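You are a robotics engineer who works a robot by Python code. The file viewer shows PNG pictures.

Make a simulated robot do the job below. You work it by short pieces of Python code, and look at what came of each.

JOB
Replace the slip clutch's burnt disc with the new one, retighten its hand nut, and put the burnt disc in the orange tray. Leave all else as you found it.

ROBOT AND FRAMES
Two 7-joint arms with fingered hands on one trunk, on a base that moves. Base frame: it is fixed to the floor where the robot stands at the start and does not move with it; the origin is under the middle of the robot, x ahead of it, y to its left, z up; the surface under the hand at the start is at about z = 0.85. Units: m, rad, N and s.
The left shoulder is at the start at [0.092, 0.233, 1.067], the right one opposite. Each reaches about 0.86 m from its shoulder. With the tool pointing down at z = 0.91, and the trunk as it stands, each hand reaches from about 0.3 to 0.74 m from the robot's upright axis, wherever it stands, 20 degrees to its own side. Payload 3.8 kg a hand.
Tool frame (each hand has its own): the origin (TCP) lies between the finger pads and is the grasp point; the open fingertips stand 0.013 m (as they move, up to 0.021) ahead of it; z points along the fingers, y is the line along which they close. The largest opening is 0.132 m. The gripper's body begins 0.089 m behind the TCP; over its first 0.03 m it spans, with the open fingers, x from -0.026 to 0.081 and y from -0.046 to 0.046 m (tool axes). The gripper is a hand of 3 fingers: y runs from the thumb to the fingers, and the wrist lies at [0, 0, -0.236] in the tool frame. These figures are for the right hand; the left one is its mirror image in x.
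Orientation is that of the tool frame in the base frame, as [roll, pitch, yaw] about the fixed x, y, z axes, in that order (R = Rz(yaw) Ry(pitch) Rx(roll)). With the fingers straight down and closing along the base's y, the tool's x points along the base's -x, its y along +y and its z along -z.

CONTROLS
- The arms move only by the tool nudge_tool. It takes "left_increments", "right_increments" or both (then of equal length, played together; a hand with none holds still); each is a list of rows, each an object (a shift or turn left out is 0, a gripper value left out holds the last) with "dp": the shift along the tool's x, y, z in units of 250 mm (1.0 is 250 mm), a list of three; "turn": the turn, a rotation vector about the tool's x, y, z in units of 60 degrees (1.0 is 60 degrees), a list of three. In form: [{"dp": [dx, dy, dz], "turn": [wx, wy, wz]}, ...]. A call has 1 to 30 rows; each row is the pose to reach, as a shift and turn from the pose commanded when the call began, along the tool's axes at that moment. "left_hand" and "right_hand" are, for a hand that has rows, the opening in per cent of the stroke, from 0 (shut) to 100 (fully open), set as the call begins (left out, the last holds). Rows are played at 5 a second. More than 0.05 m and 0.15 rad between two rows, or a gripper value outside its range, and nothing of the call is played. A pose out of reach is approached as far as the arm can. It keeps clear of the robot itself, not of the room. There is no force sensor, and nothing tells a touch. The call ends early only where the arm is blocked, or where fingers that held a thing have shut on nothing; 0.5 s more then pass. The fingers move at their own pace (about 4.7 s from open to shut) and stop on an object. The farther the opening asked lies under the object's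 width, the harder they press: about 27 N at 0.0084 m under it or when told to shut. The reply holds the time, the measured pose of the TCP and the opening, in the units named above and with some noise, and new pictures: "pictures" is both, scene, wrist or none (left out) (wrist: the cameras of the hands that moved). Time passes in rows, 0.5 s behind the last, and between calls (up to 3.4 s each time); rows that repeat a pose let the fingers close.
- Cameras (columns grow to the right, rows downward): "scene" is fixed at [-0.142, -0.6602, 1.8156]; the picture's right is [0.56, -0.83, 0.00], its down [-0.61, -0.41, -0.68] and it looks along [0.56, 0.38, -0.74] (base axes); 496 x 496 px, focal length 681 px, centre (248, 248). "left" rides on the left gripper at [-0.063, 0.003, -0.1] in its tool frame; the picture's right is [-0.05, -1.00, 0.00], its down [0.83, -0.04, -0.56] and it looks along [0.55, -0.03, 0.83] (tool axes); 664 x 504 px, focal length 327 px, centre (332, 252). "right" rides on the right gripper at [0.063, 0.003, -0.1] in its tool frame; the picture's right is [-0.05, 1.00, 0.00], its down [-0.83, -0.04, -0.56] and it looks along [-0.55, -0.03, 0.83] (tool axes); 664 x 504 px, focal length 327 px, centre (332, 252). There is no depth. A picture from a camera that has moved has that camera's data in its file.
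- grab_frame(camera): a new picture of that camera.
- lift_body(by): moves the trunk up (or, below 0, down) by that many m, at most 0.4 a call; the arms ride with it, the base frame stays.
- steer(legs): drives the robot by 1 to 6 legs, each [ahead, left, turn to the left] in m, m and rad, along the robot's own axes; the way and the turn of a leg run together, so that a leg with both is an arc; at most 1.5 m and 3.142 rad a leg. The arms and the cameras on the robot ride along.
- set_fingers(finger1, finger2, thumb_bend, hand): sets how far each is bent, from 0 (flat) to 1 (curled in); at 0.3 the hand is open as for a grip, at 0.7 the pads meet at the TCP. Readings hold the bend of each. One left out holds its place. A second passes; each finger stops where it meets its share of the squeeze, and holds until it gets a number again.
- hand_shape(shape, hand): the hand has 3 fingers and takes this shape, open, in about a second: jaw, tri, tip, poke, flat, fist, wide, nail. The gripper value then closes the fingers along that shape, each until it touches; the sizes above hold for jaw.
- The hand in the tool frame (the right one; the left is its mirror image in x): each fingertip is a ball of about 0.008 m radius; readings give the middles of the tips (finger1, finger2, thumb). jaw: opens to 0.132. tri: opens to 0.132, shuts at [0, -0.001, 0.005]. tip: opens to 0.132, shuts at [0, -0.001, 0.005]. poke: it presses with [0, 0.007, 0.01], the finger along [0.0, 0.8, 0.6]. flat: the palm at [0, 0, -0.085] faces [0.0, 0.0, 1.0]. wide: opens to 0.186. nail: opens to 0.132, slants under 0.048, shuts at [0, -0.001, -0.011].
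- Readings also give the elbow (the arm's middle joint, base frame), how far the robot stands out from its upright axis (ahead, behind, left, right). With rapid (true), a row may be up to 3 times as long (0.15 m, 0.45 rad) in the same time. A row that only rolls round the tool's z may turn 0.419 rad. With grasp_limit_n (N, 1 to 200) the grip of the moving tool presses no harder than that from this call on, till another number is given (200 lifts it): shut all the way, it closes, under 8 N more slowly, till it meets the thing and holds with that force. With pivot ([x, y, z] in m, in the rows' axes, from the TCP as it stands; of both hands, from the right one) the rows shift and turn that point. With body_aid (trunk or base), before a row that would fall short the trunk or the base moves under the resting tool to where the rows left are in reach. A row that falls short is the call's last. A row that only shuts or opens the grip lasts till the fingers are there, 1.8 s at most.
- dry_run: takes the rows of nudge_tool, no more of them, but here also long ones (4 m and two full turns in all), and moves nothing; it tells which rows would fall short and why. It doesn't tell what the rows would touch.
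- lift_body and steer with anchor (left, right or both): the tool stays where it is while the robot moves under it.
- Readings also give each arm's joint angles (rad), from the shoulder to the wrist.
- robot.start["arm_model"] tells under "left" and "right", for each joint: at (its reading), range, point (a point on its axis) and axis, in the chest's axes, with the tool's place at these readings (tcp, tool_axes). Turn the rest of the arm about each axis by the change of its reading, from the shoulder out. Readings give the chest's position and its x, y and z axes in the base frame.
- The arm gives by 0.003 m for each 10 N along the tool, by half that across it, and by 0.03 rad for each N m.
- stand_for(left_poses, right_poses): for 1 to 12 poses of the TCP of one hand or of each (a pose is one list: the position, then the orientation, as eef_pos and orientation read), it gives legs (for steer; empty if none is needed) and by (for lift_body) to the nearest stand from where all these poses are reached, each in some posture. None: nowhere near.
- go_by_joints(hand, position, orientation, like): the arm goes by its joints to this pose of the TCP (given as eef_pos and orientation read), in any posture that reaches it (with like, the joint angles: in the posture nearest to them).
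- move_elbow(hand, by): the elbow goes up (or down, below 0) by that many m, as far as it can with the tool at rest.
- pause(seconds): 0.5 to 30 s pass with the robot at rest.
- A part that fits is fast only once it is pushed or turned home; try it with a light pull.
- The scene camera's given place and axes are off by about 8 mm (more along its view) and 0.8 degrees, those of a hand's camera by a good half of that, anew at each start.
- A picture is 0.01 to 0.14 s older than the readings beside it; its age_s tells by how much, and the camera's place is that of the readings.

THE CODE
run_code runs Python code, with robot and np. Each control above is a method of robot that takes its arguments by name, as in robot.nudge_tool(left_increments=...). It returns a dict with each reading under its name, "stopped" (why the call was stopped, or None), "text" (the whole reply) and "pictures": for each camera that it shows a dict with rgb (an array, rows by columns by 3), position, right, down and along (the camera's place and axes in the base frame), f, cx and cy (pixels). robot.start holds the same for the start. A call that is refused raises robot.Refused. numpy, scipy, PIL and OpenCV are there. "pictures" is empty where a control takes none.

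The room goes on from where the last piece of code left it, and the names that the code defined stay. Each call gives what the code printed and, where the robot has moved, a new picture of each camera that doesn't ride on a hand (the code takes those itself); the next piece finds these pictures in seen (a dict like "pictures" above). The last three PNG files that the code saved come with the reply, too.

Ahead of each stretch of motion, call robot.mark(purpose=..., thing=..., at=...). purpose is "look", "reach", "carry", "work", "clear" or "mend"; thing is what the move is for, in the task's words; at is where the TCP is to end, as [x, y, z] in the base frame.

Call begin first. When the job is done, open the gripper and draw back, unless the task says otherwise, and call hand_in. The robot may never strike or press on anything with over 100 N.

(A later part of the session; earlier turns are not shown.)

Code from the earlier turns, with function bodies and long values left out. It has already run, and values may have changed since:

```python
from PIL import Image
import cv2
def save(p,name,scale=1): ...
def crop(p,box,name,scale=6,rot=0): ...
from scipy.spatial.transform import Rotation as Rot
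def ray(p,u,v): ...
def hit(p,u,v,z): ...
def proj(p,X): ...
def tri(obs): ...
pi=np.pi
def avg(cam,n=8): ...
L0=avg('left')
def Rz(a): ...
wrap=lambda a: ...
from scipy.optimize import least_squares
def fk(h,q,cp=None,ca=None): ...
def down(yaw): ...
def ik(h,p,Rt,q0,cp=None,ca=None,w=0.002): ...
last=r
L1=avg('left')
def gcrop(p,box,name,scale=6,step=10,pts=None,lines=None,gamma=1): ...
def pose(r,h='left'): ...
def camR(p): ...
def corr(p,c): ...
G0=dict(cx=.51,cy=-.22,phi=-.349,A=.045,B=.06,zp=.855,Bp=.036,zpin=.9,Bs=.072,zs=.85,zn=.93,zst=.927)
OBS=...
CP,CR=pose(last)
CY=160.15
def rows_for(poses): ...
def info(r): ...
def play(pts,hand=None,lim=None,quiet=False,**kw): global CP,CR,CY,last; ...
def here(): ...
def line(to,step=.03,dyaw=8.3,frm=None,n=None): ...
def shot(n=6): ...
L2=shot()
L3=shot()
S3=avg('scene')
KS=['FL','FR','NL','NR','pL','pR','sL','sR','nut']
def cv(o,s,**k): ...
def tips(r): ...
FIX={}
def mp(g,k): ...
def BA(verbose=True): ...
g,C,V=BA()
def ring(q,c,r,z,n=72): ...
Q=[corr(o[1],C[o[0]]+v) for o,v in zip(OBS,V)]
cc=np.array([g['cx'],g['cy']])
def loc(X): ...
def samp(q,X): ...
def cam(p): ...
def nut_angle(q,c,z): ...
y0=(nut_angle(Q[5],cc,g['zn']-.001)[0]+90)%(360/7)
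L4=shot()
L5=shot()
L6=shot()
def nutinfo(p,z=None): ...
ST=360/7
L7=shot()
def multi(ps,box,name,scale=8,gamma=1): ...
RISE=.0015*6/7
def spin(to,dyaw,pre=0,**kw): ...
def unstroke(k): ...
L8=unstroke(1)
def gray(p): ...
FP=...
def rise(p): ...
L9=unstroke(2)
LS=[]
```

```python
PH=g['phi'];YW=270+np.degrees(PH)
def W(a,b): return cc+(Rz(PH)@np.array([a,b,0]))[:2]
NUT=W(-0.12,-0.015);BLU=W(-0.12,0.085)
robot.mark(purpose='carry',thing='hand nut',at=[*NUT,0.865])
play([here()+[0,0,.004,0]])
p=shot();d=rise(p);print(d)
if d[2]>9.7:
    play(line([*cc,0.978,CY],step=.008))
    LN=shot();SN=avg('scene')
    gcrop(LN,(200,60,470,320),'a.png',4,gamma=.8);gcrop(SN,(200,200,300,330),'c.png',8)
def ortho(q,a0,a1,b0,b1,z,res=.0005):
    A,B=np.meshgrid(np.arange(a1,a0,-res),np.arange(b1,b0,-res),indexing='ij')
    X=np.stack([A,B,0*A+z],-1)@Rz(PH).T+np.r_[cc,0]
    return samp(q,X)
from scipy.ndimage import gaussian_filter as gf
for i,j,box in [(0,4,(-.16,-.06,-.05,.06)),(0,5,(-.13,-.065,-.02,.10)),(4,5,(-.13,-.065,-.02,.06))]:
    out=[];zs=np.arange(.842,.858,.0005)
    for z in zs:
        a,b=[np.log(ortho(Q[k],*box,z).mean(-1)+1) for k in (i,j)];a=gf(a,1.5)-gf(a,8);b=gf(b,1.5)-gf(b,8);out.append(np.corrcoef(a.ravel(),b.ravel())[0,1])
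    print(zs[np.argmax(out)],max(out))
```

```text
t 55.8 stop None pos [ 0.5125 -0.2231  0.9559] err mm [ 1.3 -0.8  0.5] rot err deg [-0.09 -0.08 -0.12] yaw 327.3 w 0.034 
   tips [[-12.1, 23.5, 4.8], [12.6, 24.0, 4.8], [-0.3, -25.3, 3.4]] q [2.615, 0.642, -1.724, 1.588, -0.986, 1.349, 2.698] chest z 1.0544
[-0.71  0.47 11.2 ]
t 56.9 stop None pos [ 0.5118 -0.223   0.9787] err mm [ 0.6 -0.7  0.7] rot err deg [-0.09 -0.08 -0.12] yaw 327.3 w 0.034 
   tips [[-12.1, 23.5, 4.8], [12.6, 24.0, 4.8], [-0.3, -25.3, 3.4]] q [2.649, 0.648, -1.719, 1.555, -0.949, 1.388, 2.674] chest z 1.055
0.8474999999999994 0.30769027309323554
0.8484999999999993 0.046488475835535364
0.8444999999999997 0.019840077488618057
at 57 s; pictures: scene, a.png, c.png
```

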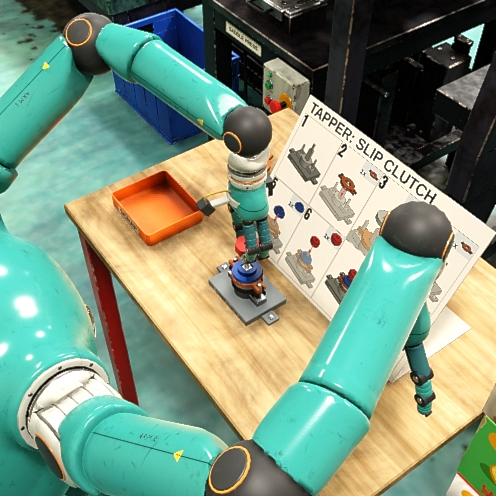

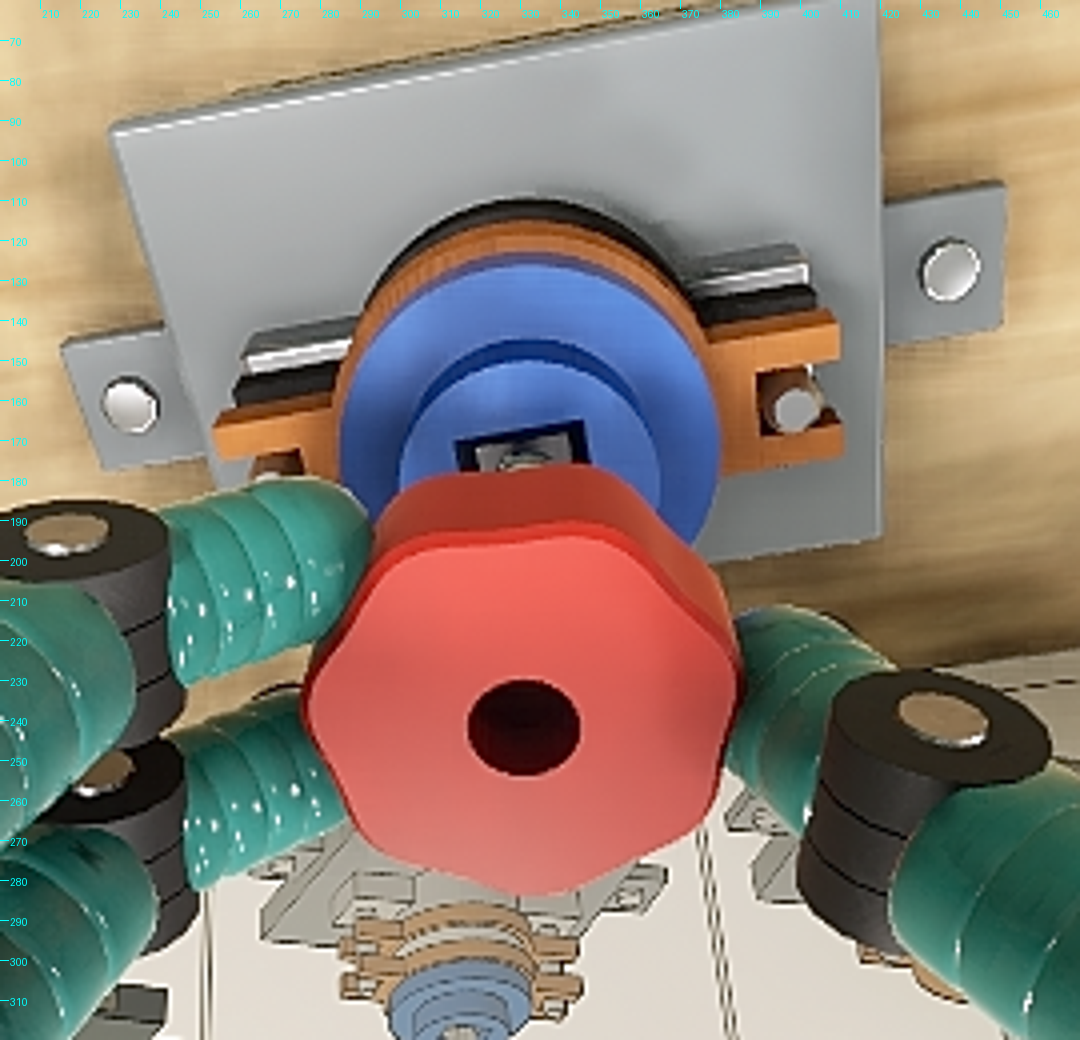

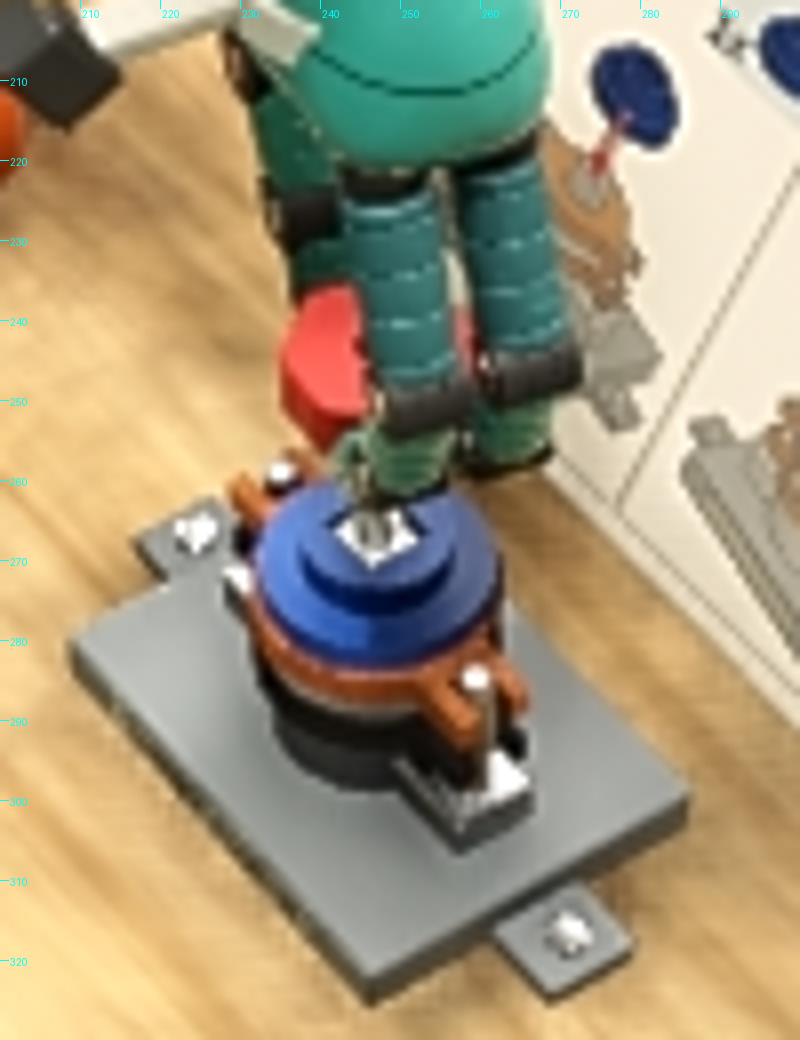

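```python
def path(wps,step=.032,rad=.02,end=.006,start=.012):
    pts=[here()]+[np.array(w,float) for w in wps];dense=[pts[0]]
    for i in range(1,len(pts)-1):
        a,b,c=pts[i-1:i+2];la=np.linalg.norm((a-b)[:3]);lc=np.linalg.norm((c-b)[:3])
        p0=b+(a-b)*min(.5,rad/la);p2=b+(c-b)*min(.5,rad/lc)
        dense+=[(1-t)**2*p0+2*t*(1-t)*b+t*t*p2 for t in np.linspace(0,1,12)]
    dense=np.array(dense+[pts[-1]]);d=np.diff(dense,axis=0)
    s=np.r_[0,np.cumsum(np.maximum(np.linalg.norm(d[:,:3],axis=1),np.abs(d[:,3])/8.2*step))]
    u=np.linspace(0,s[-1],600);v=np.minimum(step,np.minimum(np.sqrt(start**2+2*.012*u),np.sqrt(end**2+2*.008*(s[-1]-u))))
    t=np.r_[0,np.cumsum(np.diff(u)/v[1:])];n=int(np.ceil(t[-1]))
    ss=np.interp(np.linspace(0,t[-1],n+1)[1:],t,u)
    return [np.array([np.interp(x,s,dense[:,k]) for k in range(4)]) for x in ss]
q=cam(LN)
gcrop(LN,(270,100,400,200),'b.png',9,gamma=.8,lines=[ring(q,cc,*x) for x in [(.0255,.914),(.0165,.914),(.0165,.928)]])
play(path([[*NUT,0.975,YW+15],[*NUT,0.8635,YW]],rad=.05))
LN2=shot();SN2=avg('scene')
save(LN2,'a.png',1.5);gcrop(SN2,(150,240,290,380),'c.png',6)
```

```text
t 59.8 stop None pos [ 0.394  -0.1951  0.8669] err mm [ 0.5 -0.4  3.4] rot err deg [-0.24 -0.31 -0.01] yaw 249.7 w 0.034 
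   tips [[-12.1, 23.5, 4.8], [12.6, 24.0, 4.8], [-0.3, -25.3, 3.4]] q [2.454, 0.565, -1.597, 1.997, -1.264, 1.23, 1.862] chest z 1.055
at 60 s; pictures: scene, b.png, a.png, c.png
```

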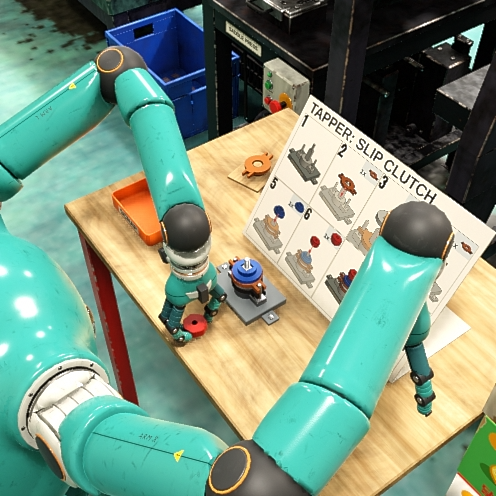

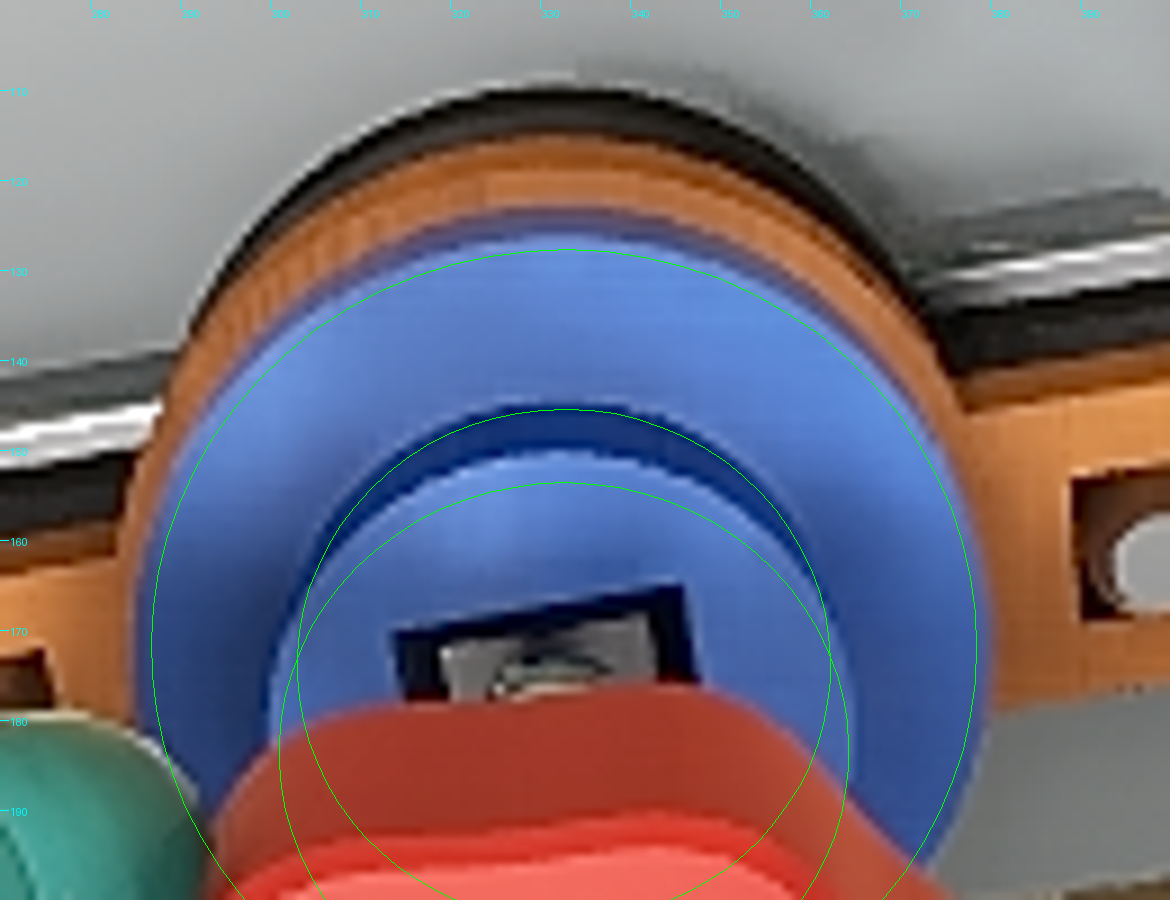

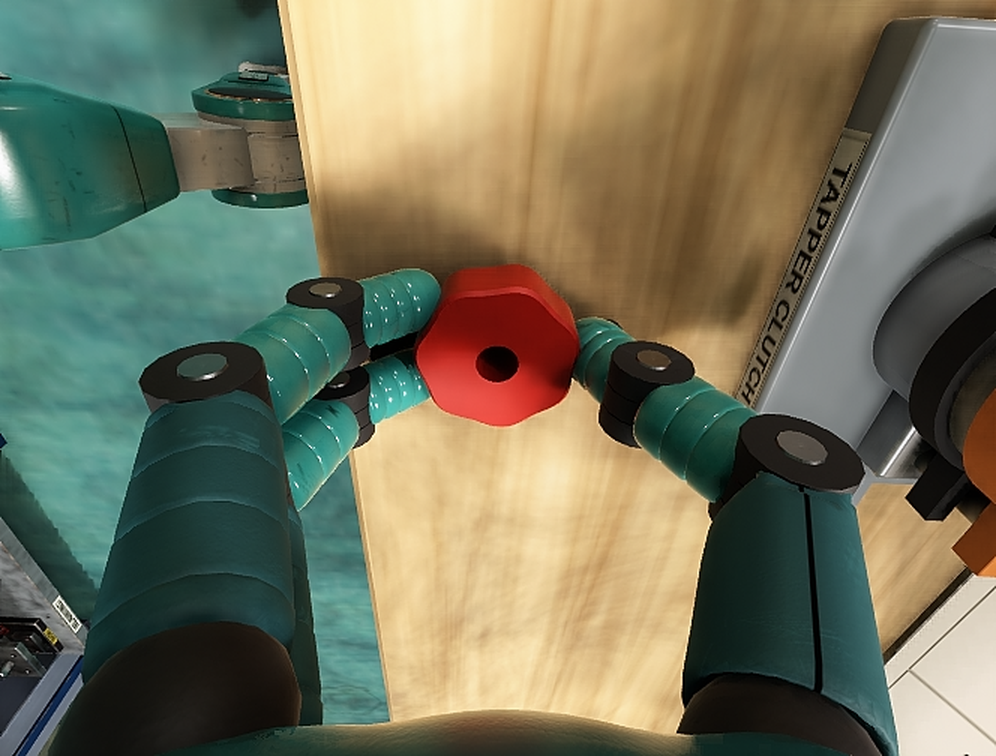

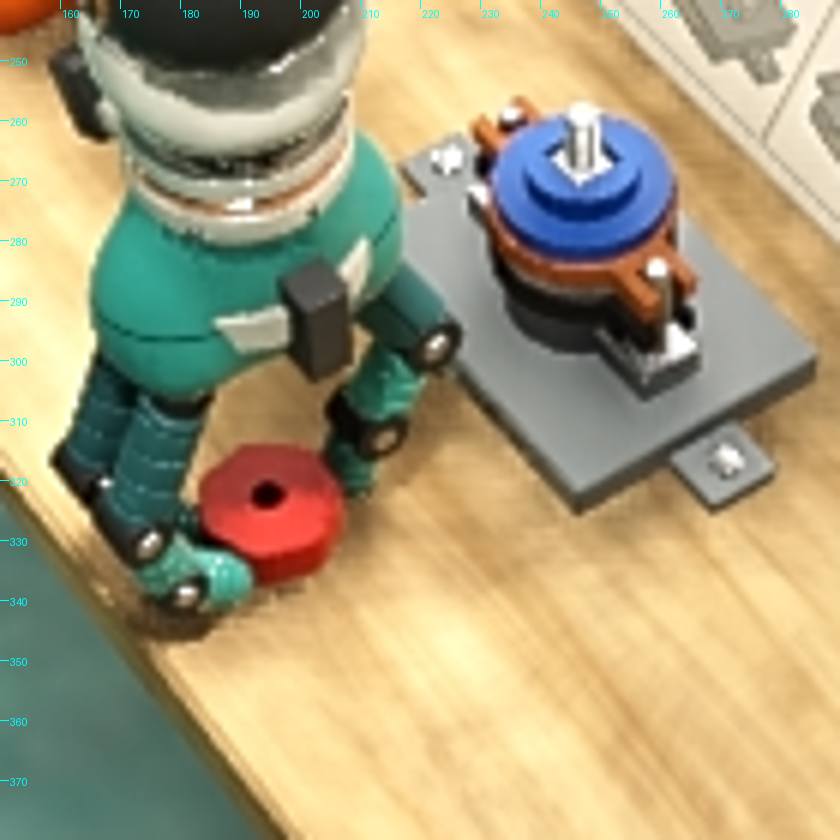

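```python
def ball(q,c,r=.008):
    d=c-q['position'];D=np.linalg.norm(d);d/=D;e=np.cross(d,[1,0,0]);e/=np.linalg.norm(e);f=np.cross(d,e);a=np.linspace(0,2*pi,50)[:,None]
    return proj(q,c+r*(e*np.cos(a)+f*np.sin(a)))
# nominal camera in the tool frame, from all pictures so far
ALL=[L0,L1,L2,L3,L4,L5,L6,L7,L8,L9,*LS,LN,LN2]
tp=np.array([pose(p['r'])[1].T@(p['position']-pose(p['r'])[0]) for p in ALL]);print(tp.mean(0),tp.std(0))
tR=Rot.from_matrix([pose(p['r'])[1].T@camR(p) for p in ALL]).mean().as_matrix();tp=tp.mean(0)
def tcam(p):
    q=dict(p);q['position']=tp;q['right'],q['down'],q['along']=tR.T;return corr(q,C['left'])
ft=np.array([[-.012,.0387,.0048],[.012,.0387,.0048],[0,-.041,.0036]])
gcrop(L3,(190,160,470,280),'a.png',5,lines=[ball(tcam(L3),c) for c in ft])
gcrop(LN2,(500,100,664,420),'b.png',4,gamma=.6,pts=[proj(cam(LN2),mp(g,k)) for k in KS],lines=[ring(cam(LN2),cc,*x) for x in [(.024,.862),(.028,.882),(.028,.89),(.024,.89),(.028,.898),(.028,.906)]])
```

```text
[-0.0628  0.0032 -0.1012] [0.001  0.0009 0.0007]
at 60 s; pictures: a.png, b.png
```

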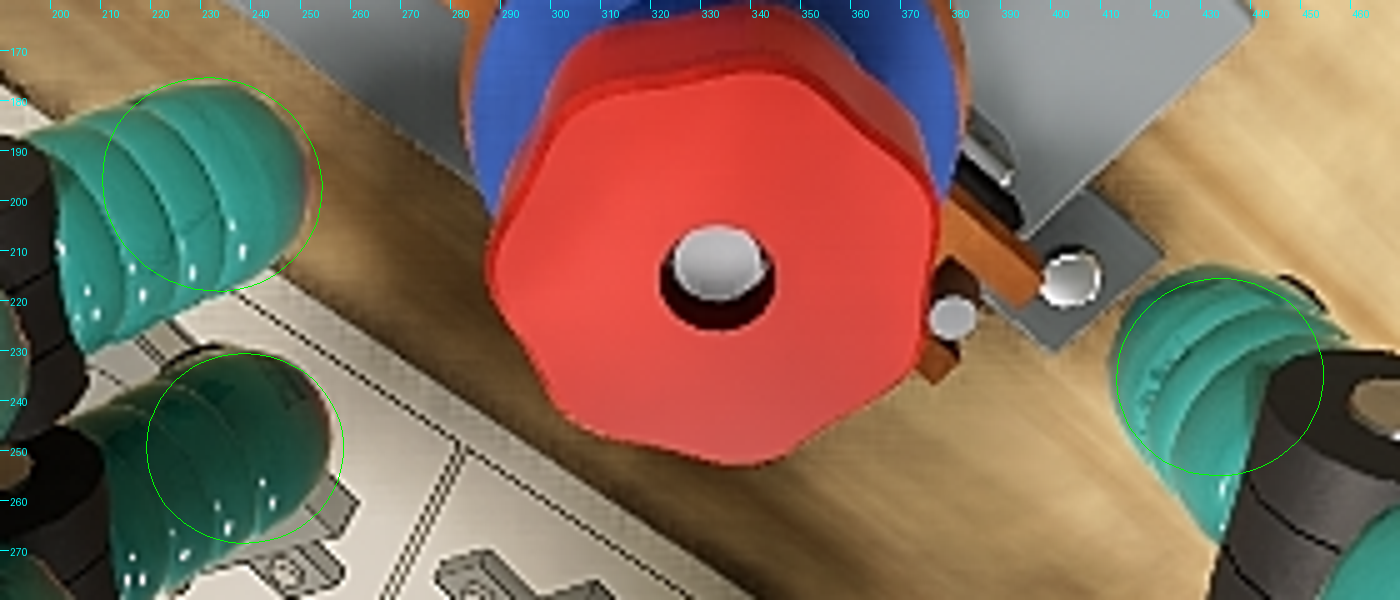

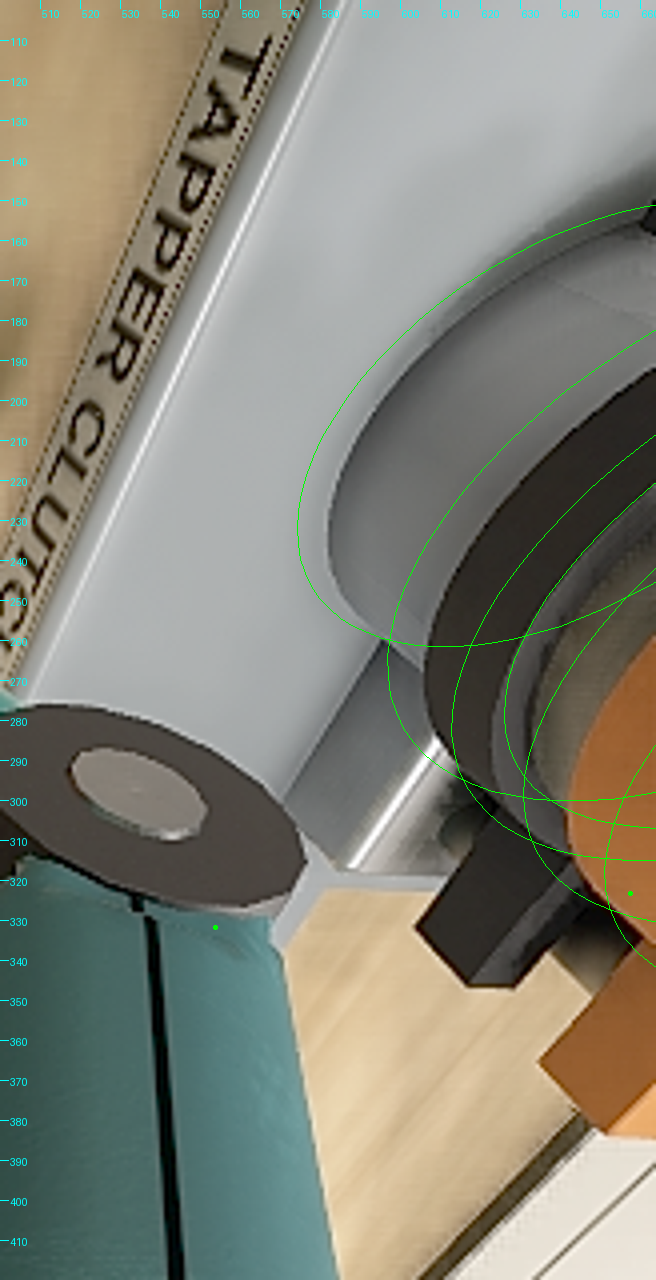

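```python
robot.mark(purpose='clear',thing='hand nut',at=[*NUT,0.90])
play([[*NUT,0.866,YW]]*3,hand=42)
LN3=shot()
robot.mark(purpose='reach',thing='blue pressure cap',at=[*cc,0.927])
play(path([[*NUT,0.972,YW],[*cc,0.972,YW],[*cc,0.95,YW]],rad=.045))
LB=shot()
gcrop(LB,(190,0,480,300),'a.png',4,gamma=.8,pts=[proj(cam(LB),mp(g,k)) for k in KS+['stud']])
gcrop(LN3,(440,0,664,420),'b.png',3,gamma=.7,pts=[proj(cam(LN3),mp(g,k)) for k in KS])
multi([LN2,LN3],(250,150,420,300),'c.png',4,.8)
```

```text
t 60.8 stop None pos [ 0.3934 -0.194   0.8669] err mm [-0.1  0.7  0.9] rot err deg [-0.15 -0.23 -0.01] yaw 249.7 w 0.0546 
   tips [[-12.3, 34.2, 5.0], [12.1, 34.2, 5.5], [0.4, -36.5, 3.7]] q [2.456, 0.567, -1.597, 2.0, -1.262, 1.232, 1.866] chest z 1.0549
t 63.1 stop None pos [ 0.5108 -0.2234  0.9507] err mm [-0.4 -1.1  0.7] rot err deg [-0.04  0.05 -0.07] yaw 249.7 w 0.0554 
   tips [[-12.0, 35.5, 5.1], [11.9, 36.1, 4.8], [0.0, -37.0, 4.1]] q [2.461, 0.648, -1.525, 1.592, -1.138, 1.478, 1.424] chest z 1.0554
at 63 s; pictures: scene, a.png, b.png, c.png
```

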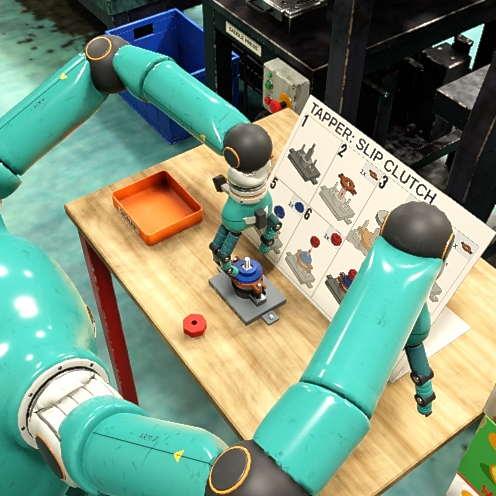

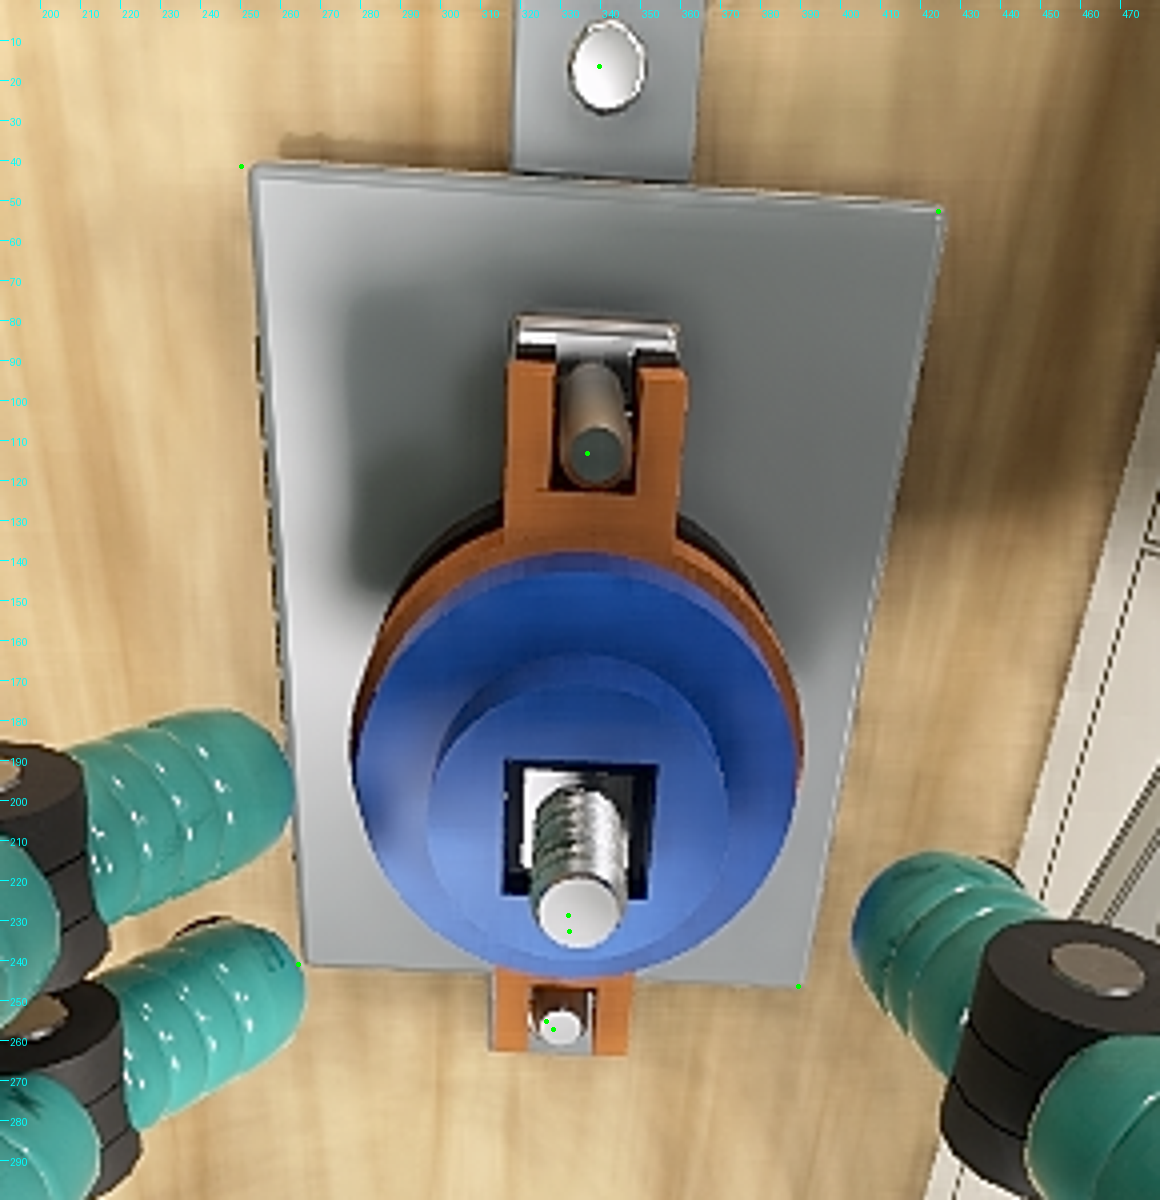

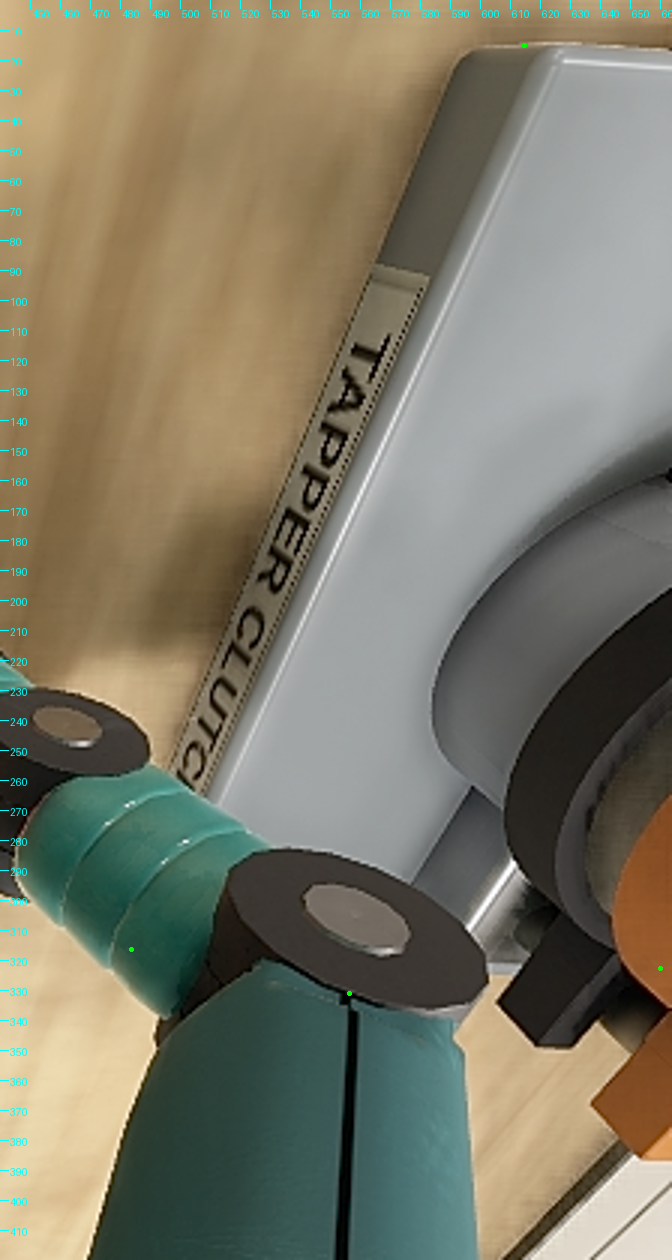

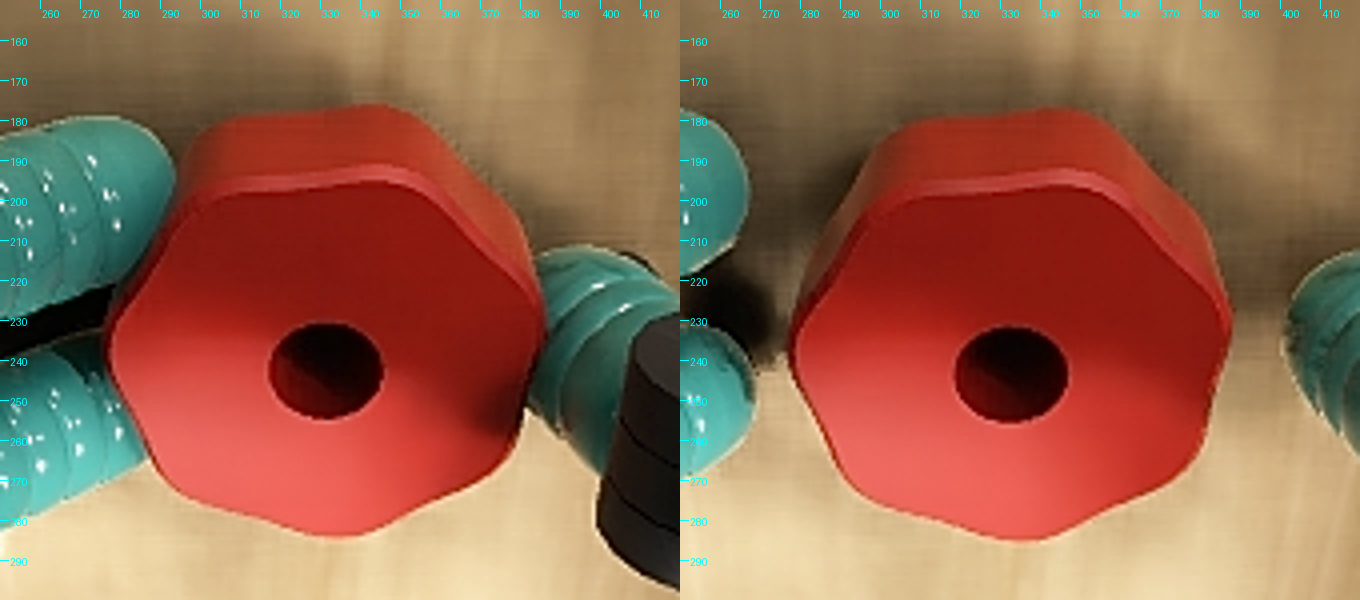

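```python
L1['cmd']=np.array([0.5048,-0.1941,1.0509,160.15])
O2=[(L1,dict(OBS[0][2],**cv((255,25),6,gRf=(1048,483),gRn=(1019,647),gLf=(313,437),gLn=(311,603))),1),
 (L2,dict(OBS[4][2],**cv((240,0),6,gRf=(590,335),gRn=(777,424))),1),
 (L3,dict({k:v for k,v in OBS[5][2].items() if k not in FIX},**cv((210,15),5,gRf=(236,636),gRn=(344,490))),1),
 (LB,cv((190,0),4,NL=(250,166),FL=(946,210),FR=(806,989),NR=(308,966),sL=(608,66),pL=(596,455),pR=(561,1028),stud=(577,913),NLb=(505,759),NRb=(501,894),gRn=(497,1051),gRf=(627,1056),gLn=(508,362),gLf=(688,372)),1),
 (LN3,cv((440,0),3,NL=(550,48),gRn=(644,1158)),1),
 (L7,cv((170,20),3.5,NR=(137,284),NL=(924,141),FL=(918,686),sL=(990,424),sR=(167,556),pL=(843,582),gLn=(888,495),gLf=(890,624)),4),
 (LN,cv((200,60),4,NR=(110,130),FL=(883,537),sL=(950,270),sR=(130,406),pL=(796,408),NRb=(457,441),NLb=(584,420),gLn=(838,323),gLf=(842,448),gRn=(213,429)),1),
 (L6,cv((170,20),3.5,FL=(122,492),NR=(1000,517),sR=(952,228),pR=(811,467),gRn=(890,487)),2)]
def ccam(p,c,f=None):
    q=dict(p);Rm=down(p['cmd'][3]);q['position']=p['cmd'][:3]+Rm@tp;q['right'],q['down'],q['along']=(Rm@tR).T
    q=corr(q,c)
    if f:q['f']=f
    return q
FREE={'gRf':(.01,-.044,.906),'gRn':(-.01,-.044,.906),'gLf':(.01,.044,.906),'gLn':(-.01,.044,.906),'NLb':(-.009,.009,.924),'NRb':(-.009,-.009,.924)}
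tipuv=np.array([(230,197.3),(237,249.3),(432.3,233)])
def BA2(sf):
    ks=list(G0);n=len(ks);m=3*len(FREE)
    def un(x): return dict(zip(ks,x[:n])),x[n:n+6],327.2*(1+x[n+6]),dict(zip(FREE,x[n+7:n+7+m].reshape(-1,3))),x[n+7+m:].reshape(-1,6)
    def f(x,show=False):
        g,c,F,fr,V=un(x);res=[]
        for (p,o,s),v in zip(O2,V):
            q=ccam(p,c+v,F)
            e={k:proj(q,np.array([g['cx'],g['cy'],0])+Rz(g['phi'])@fr[k] if k in fr else mp(g,k))-uv for k,uv in o.items()}
            if show: print(np.round(v*1e3,1),{k:np.round(w,1).tolist() for k,w in e.items() if np.abs(w).max()>.7})
            res+=[w/.5 for w in e.values()];res+=[v[:3]/(.0004*s),v[3:]/(.002*s)]
        q=dict(L3);q['position']=tp;q['right'],q['down'],q['along']=tR.T;q=corr(q,c);q['f']=F
        res+=[(proj(q,ft)-tipuv).ravel()/1.5,c[:3]/np.array([.003,.003,.006]),c[3:]/.006,[x[n+6]/sf]]
        return np.concatenate(res)
    s=least_squares(f,np.r_[[g[k] for k in ks],C['left'],0,np.ravel(list(FREE.values())),np.zeros(6*len(O2))],x_scale=.001)
    out=un(s.x);sd=np.sqrt(np.diag(np.linalg.inv(s.jac.T@s.jac)));f(s.x,True)
    print('cost',s.cost,' '.join(f'{k}={out[0][k]:.4f}({e:.4f})' for k,e in zip(ks,sd)));print(out[1:4],sd[n:n+7])
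    return out
oA=BA2(1e-6);oB=BA2(.03)
```

```text
[-0.1 -0.2  0.1 -0.7  0.5  0.3] {'FR': [0.4, 0.8], 'NL': [0.7, -0.1]}
[-0.5  0.2  0.1 -0.8 -1.7 -0. ] {}
[-0.  -0.4  0.4  0.7  1.1 -0.2] {}
[-0.1  0.2  0.3  1.  -2.3 -1.2] {'gLn': [0.6, 0.9]}
[-0.3 -0.1 -0.4  0.4 -0.1  0.2] {}
[ 0.3 -1.3  2.  -2.7 -0.5 -4.4] {}
[-0.2  0.4 -0.5 -1.  -1.  -0.6] {}
[ 0.3  0.  -0.2  0.4  1.9  1.9] {}
cost 41.702000649327786 cx=0.5113(0.0002) cy=-0.2229(0.0002) phi=-0.3499(0.0037) A=0.0442(0.0001) B=0.0590(0.0002) zp=0.8633(0.0009) Bp=0.0368(0.0001) zpin=0.9115(0.0008) Bs=0.0720(0.0003) zs=0.8577(0.0010) zn=0.9480(0.0008) zst=0.9447(0.0008)
(array([-0.001 ,  0.0026, -0.0071, -0.002 ,  0.005 , -0.003 ]), np.float64(327.20000009942186), {'gRf': array([ 0.0096, -0.0439,  0.9072]), 'gRn': array([-0.0093, -0.0437,  0.9076]), 'gLf': array([0.0093, 0.0442, 0.9058]), 'gLn': array([-0.0094,  0.0441,  0.9066]), 'NLb': array([-0.0083,  0.0083,  0.9262]), 'NRb': array([-0.0084, -0.008 ,  0.9267])}) [0.0003 0.0004 0.0007 0.0018 0.0023 0.0031 0.    ]
[-0.1 -0.2  0.  -0.2  0.5  0.4] {'FR': [0.4, 0.8]}
[-0.4  0.2  0.1 -0.7 -1.9  0.1] {}
[-0.  -0.4  0.3  0.7  1.3 -0.1] {}
[-0.1  0.2  0.3  0.8 -2.5 -1.1] {'NR': [-0.7, -0.2], 'gLn': [0.6, 0.9]}
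[-0.2 -0.1 -0.2  0.1  0.1 -0.2] {}
[ 0.3 -1.3  1.9 -3.1 -0.4 -4.2] {}
[-0.2  0.4 -0.6 -0.8 -1.  -0.5] {}
[ 0.3  0.1 -0.2  0.2  1.8  2.1] {}
cost 40.64523155479399 cx=0.5113(0.0002) cy=-0.2228(0.0002) phi=-0.3514(0.0039) A=0.0440(0.0002) B=0.0588(0.0002) zp=0.8636(0.0009) Bp=0.0368(0.0002) zpin=0.9116(0.0008) Bs=0.0717(0.0003) zs=0.8580(0.0010) zn=0.9481(0.0009) zst=0.9448(0.0008)
(array([-0.0009,  0.0027, -0.008 , -0.0011,  0.0043, -0.002 ]), np.float64(329.48865310914096), {'gRf': array([ 0.0096, -0.0438,  0.9073]), 'gRn': array([-0.0092, -0.0436,  0.9078]), 'gLf': array([0.0093, 0.0441, 0.906 ]), 'gLn': array([-0.0094,  0.044 ,  0.9067]), 'NLb': array([-0.0083,  0.0083,  0.9264]), 'NRb': array([-0.0084, -0.008 ,  0.9269])}) [0.0003 0.0004 0.0009 0.0019 0.0024 0.0032 0.0048]
at 63 s; pictures: none, as the robot has not moved
```

```python
g,CL,_,fr,V2=oA
cc=np.array([g['cx'],g['cy']]);PH0=PH;PH=g['phi']
def cam(p): return ccam(p,CL)
q=ccam(LN3,CL+V2[4]);e=W(*fr['gRn'][:2])
for nm,(X,Y) in dict(bb=(497,1002),bt=(540,1046),gb=(591,1104),gt=(644,1158)).items():
    s=least_squares(lambda z:proj(q,np.r_[e,z[0]])-(440+X/3,Y/3),[.89],x_scale=.001);print(nm,s.x,s.fun)
gcrop(LN3,(570,150,664,400),'b.png',5,gamma=.6,lines=[ring(q,cc,*x) for x in [(.0225,.8633),(.0275,.8828),(.0275,.891),(.0245,.891),(.0275,.899),(.0275,.907)]])
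robot.mark(purpose='reach',thing='blue pressure cap',at=[*cc,0.9275])
play(path([[*cc,0.9275,YW]],end=.004),hand=38)
LB1=shot()
play([here()]*2,hand=0,lim=15)
LB2=shot();SB2=avg('scene')
multi([LB1,LB2],(240,100,430,300),'a.png',4,.8);gcrop(SB2,(200,220,300,330),'c.png',8)
```

```text
bb [0.884] [ 0.5673 -0.5192]
bt [0.8916] [ 0.0724 -0.0663]
gb [0.9001] [ 0.4506 -0.4124]
gt [0.9076] [-0.198   0.1812]
t 64.0 stop None pos [ 0.5123 -0.222   0.9276] err mm [1.  0.9 0.1] rot err deg [-0.04  0.05 -0.07] yaw 249.7 w 0.0512 
   tips [[-12.4, 32.8, 4.8], [11.6, 33.9, 4.9], [-0.3, -34.1, 4.1]] q [2.428, 0.641, -1.545, 1.616, -1.173, 1.44, 1.44] chest z 1.0554
t 65.8 stop None pos [ 0.5118 -0.2228  0.929 ] err mm [0.5 0.1 1.5] rot err deg [-0.04  0.05 -0.07] yaw 249.7 w 0.0335 
   tips [[-11.1, 24.7, 4.7], [12.1, 26.6, 4.9], [0.1, -24.3, 3.5]] q [2.428, 0.642, -1.543, 1.614, -1.171, 1.442, 1.438] chest z 1.0554
at 66 s; pictures: scene, b.png, a.png, c.png
```

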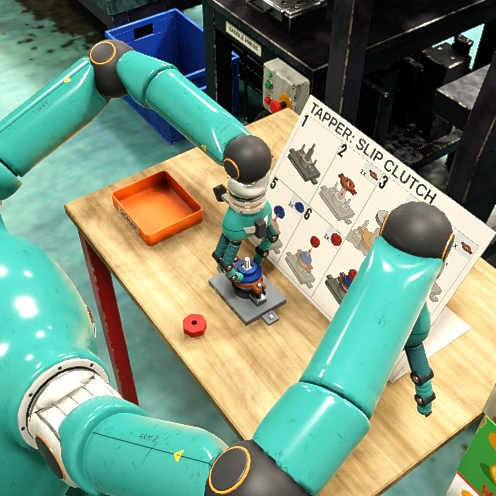

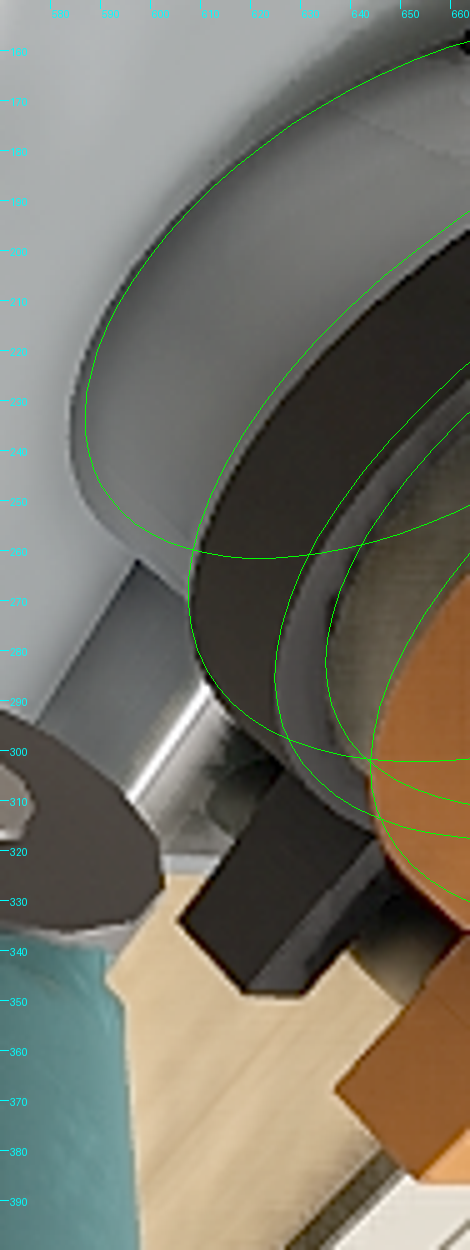

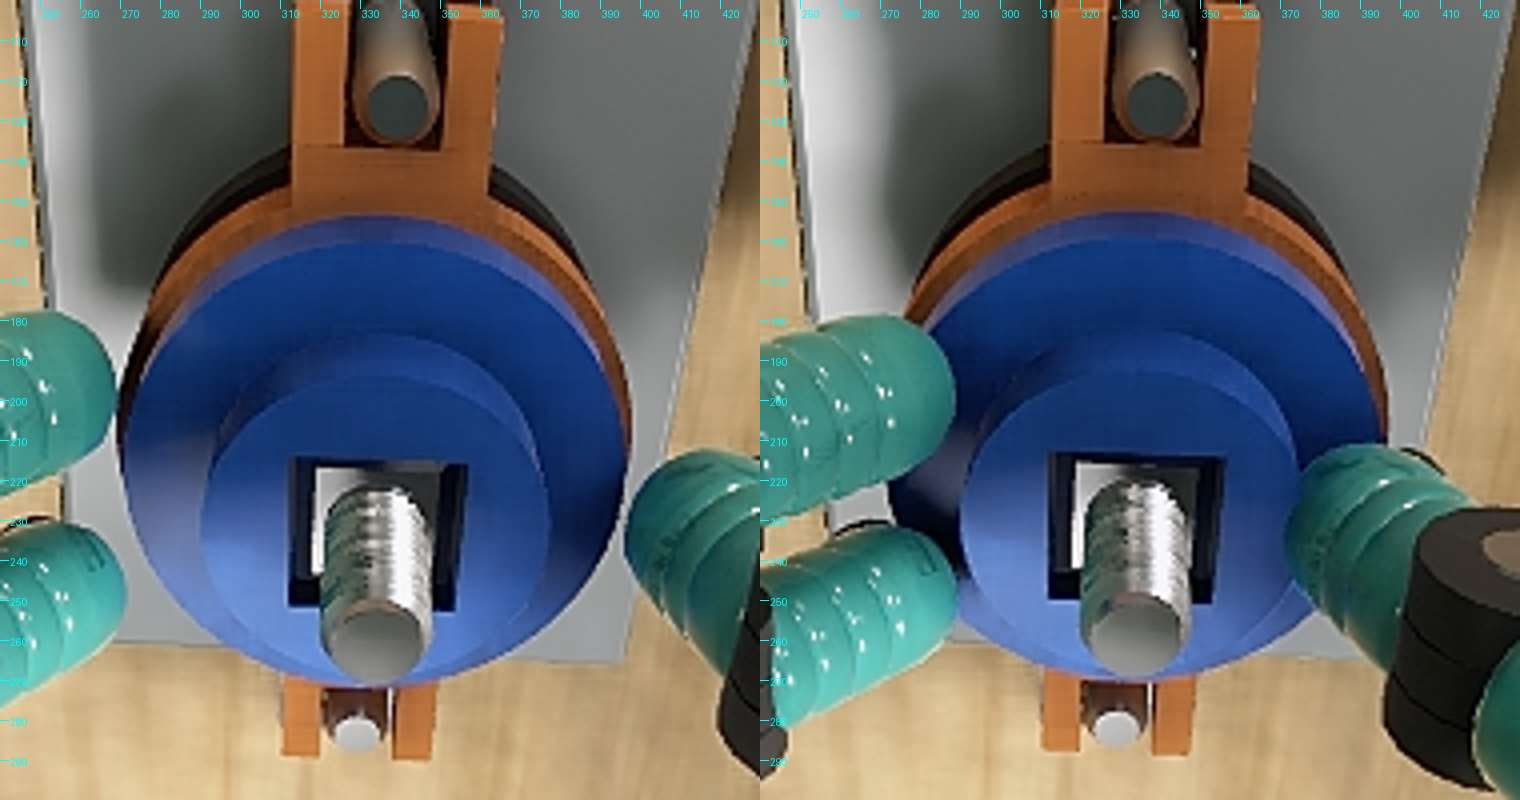

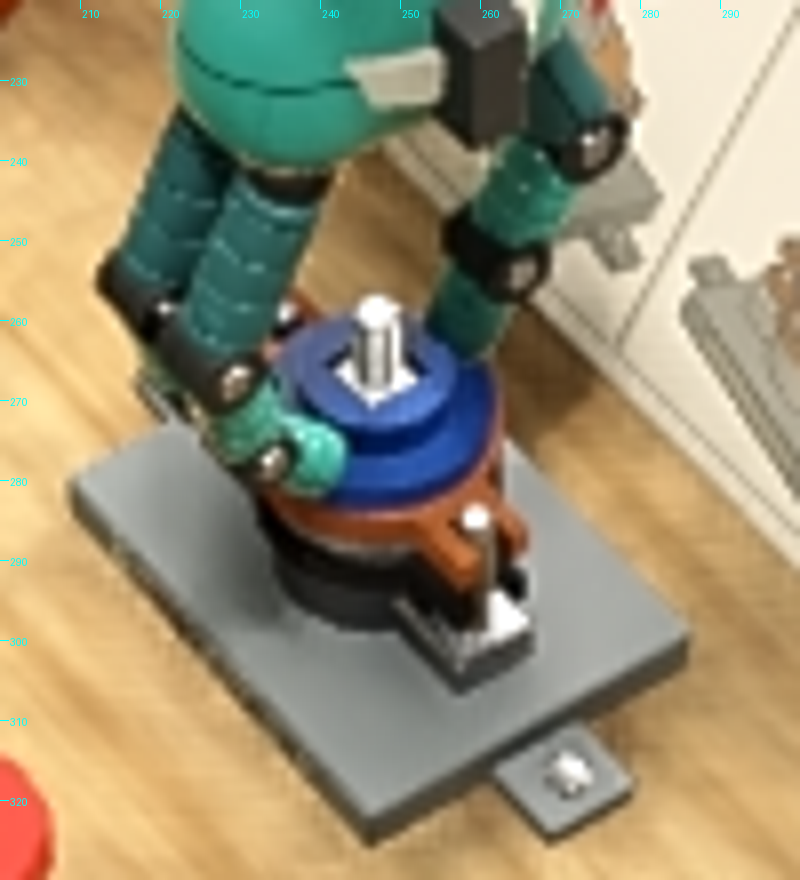

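```python
play([[*cc,0.9294,YW]]*3,hand=0,lim=18)
LB3=shot()
multi([LB2,LB3],(240,100,430,300),'a.png',4,.8)
```

```text
t 66.5 stop None pos [ 0.5122 -0.2233  0.9291] err mm [ 0.9 -0.4 -0.3] rot err deg [-0.    0.16 -0.07] yaw 249.7 w 0.033 
   tips [[-12.9, 26.6, 5.0], [12.1, 26.6, 4.9], [-0.1, -23.7, 3.5]] q [2.428, 0.639, -1.543, 1.609, -1.169, 1.443, 1.435] chest z 1.0554
at 67 s; pictures: scene, a.png
```

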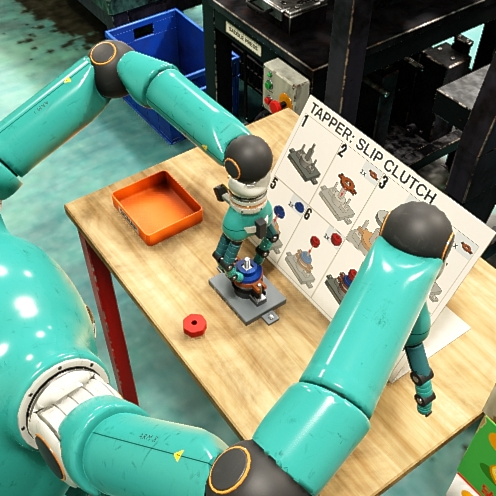

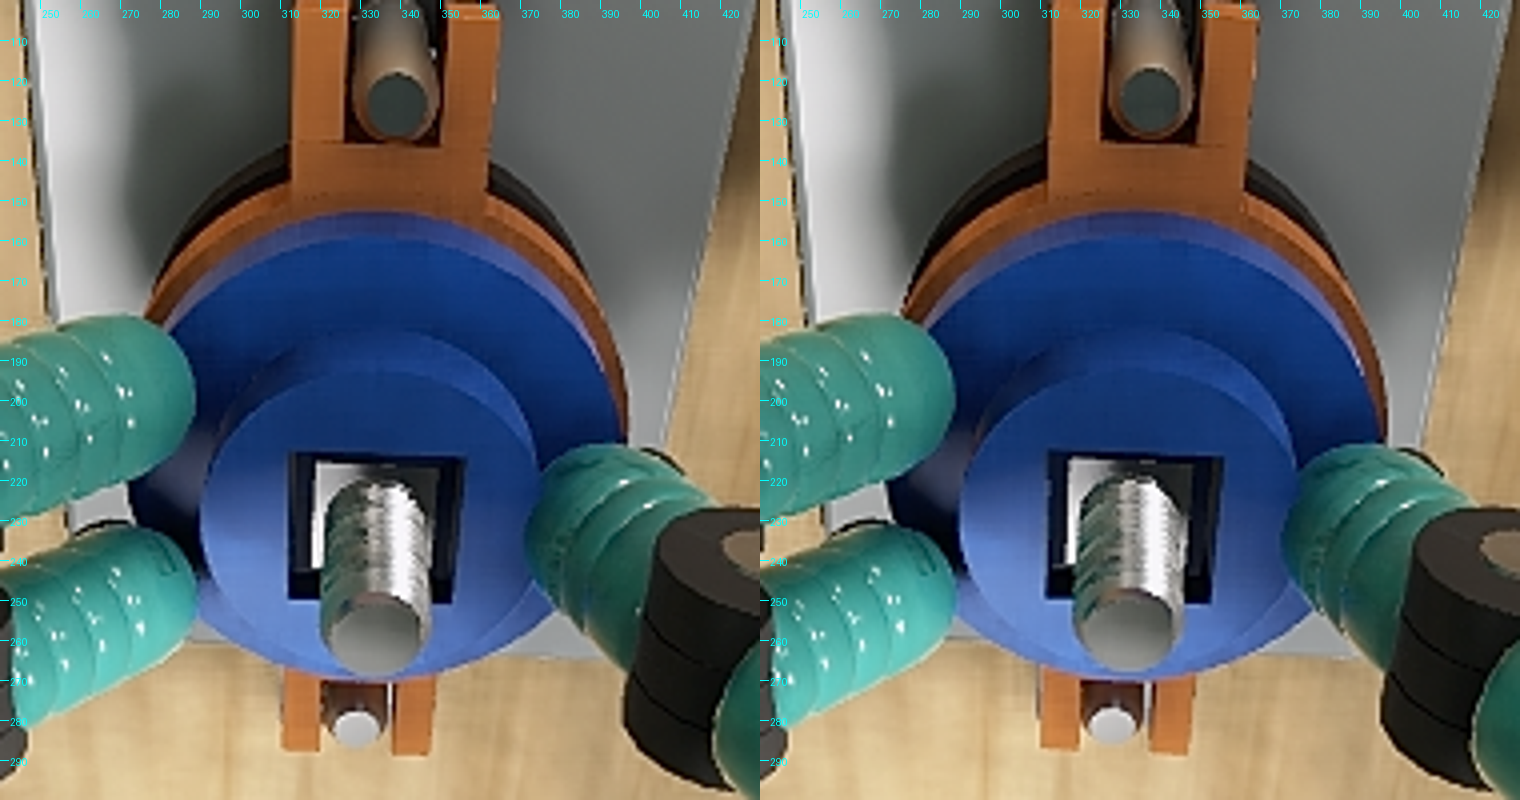

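```python
def tcam(p):
    q=dict(p);q['position']=tp;q['right'],q['down'],q['along']=tR.T;return corr(q,CL)
TC=tcam(L5)
def hx(u,v,x): o,d=ray(TC,u,v);return (o+d*(x-o[0])/d[0])*1e3
print('DIP1',hx(214,193,-.021),hx(214,193,-.022),'DIP2',hx(226,251,.003),'DIPt',hx(436,240,-.009),hx(436,240,-.011))
for x in (.004,.006,.008):print('nail2',hx(267,230,x),'nailt',hx(408,213,x-.012))
LB3=shot(16);SB3=avg('scene',24)
gcrop(LB3,(190,160,310,290),'a.png',8,gamma=.6)
gcrop(SB3,(205,235,280,300),'b.png',14,gamma=.7)
gcrop(S3,(205,220,295,280),'c.png',14,gamma=.7)
print(last['left_bend'])
```

```text
DIP1 [-21.      38.462  -13.4774] [-22.      37.6777 -15.6608] DIP2 [  3.      38.5758 -10.1199] DIPt [ -9.     -33.8946 -15.4683] [-11.     -32.5181 -18.8198]
nail2 [ 4.     26.8145  7.8691] nailt [ -8.     -28.7929   5.6549]
nail2 [ 6.     27.4709 11.2659] nailt [ -6.     -29.9645   9.6944]
nail2 [ 8.     28.1274 14.6627] nailt [ -4.     -31.1361  13.7339]
[0.59, 0.59, 0.61]
at 67 s; pictures: a.png, b.png, c.png
```

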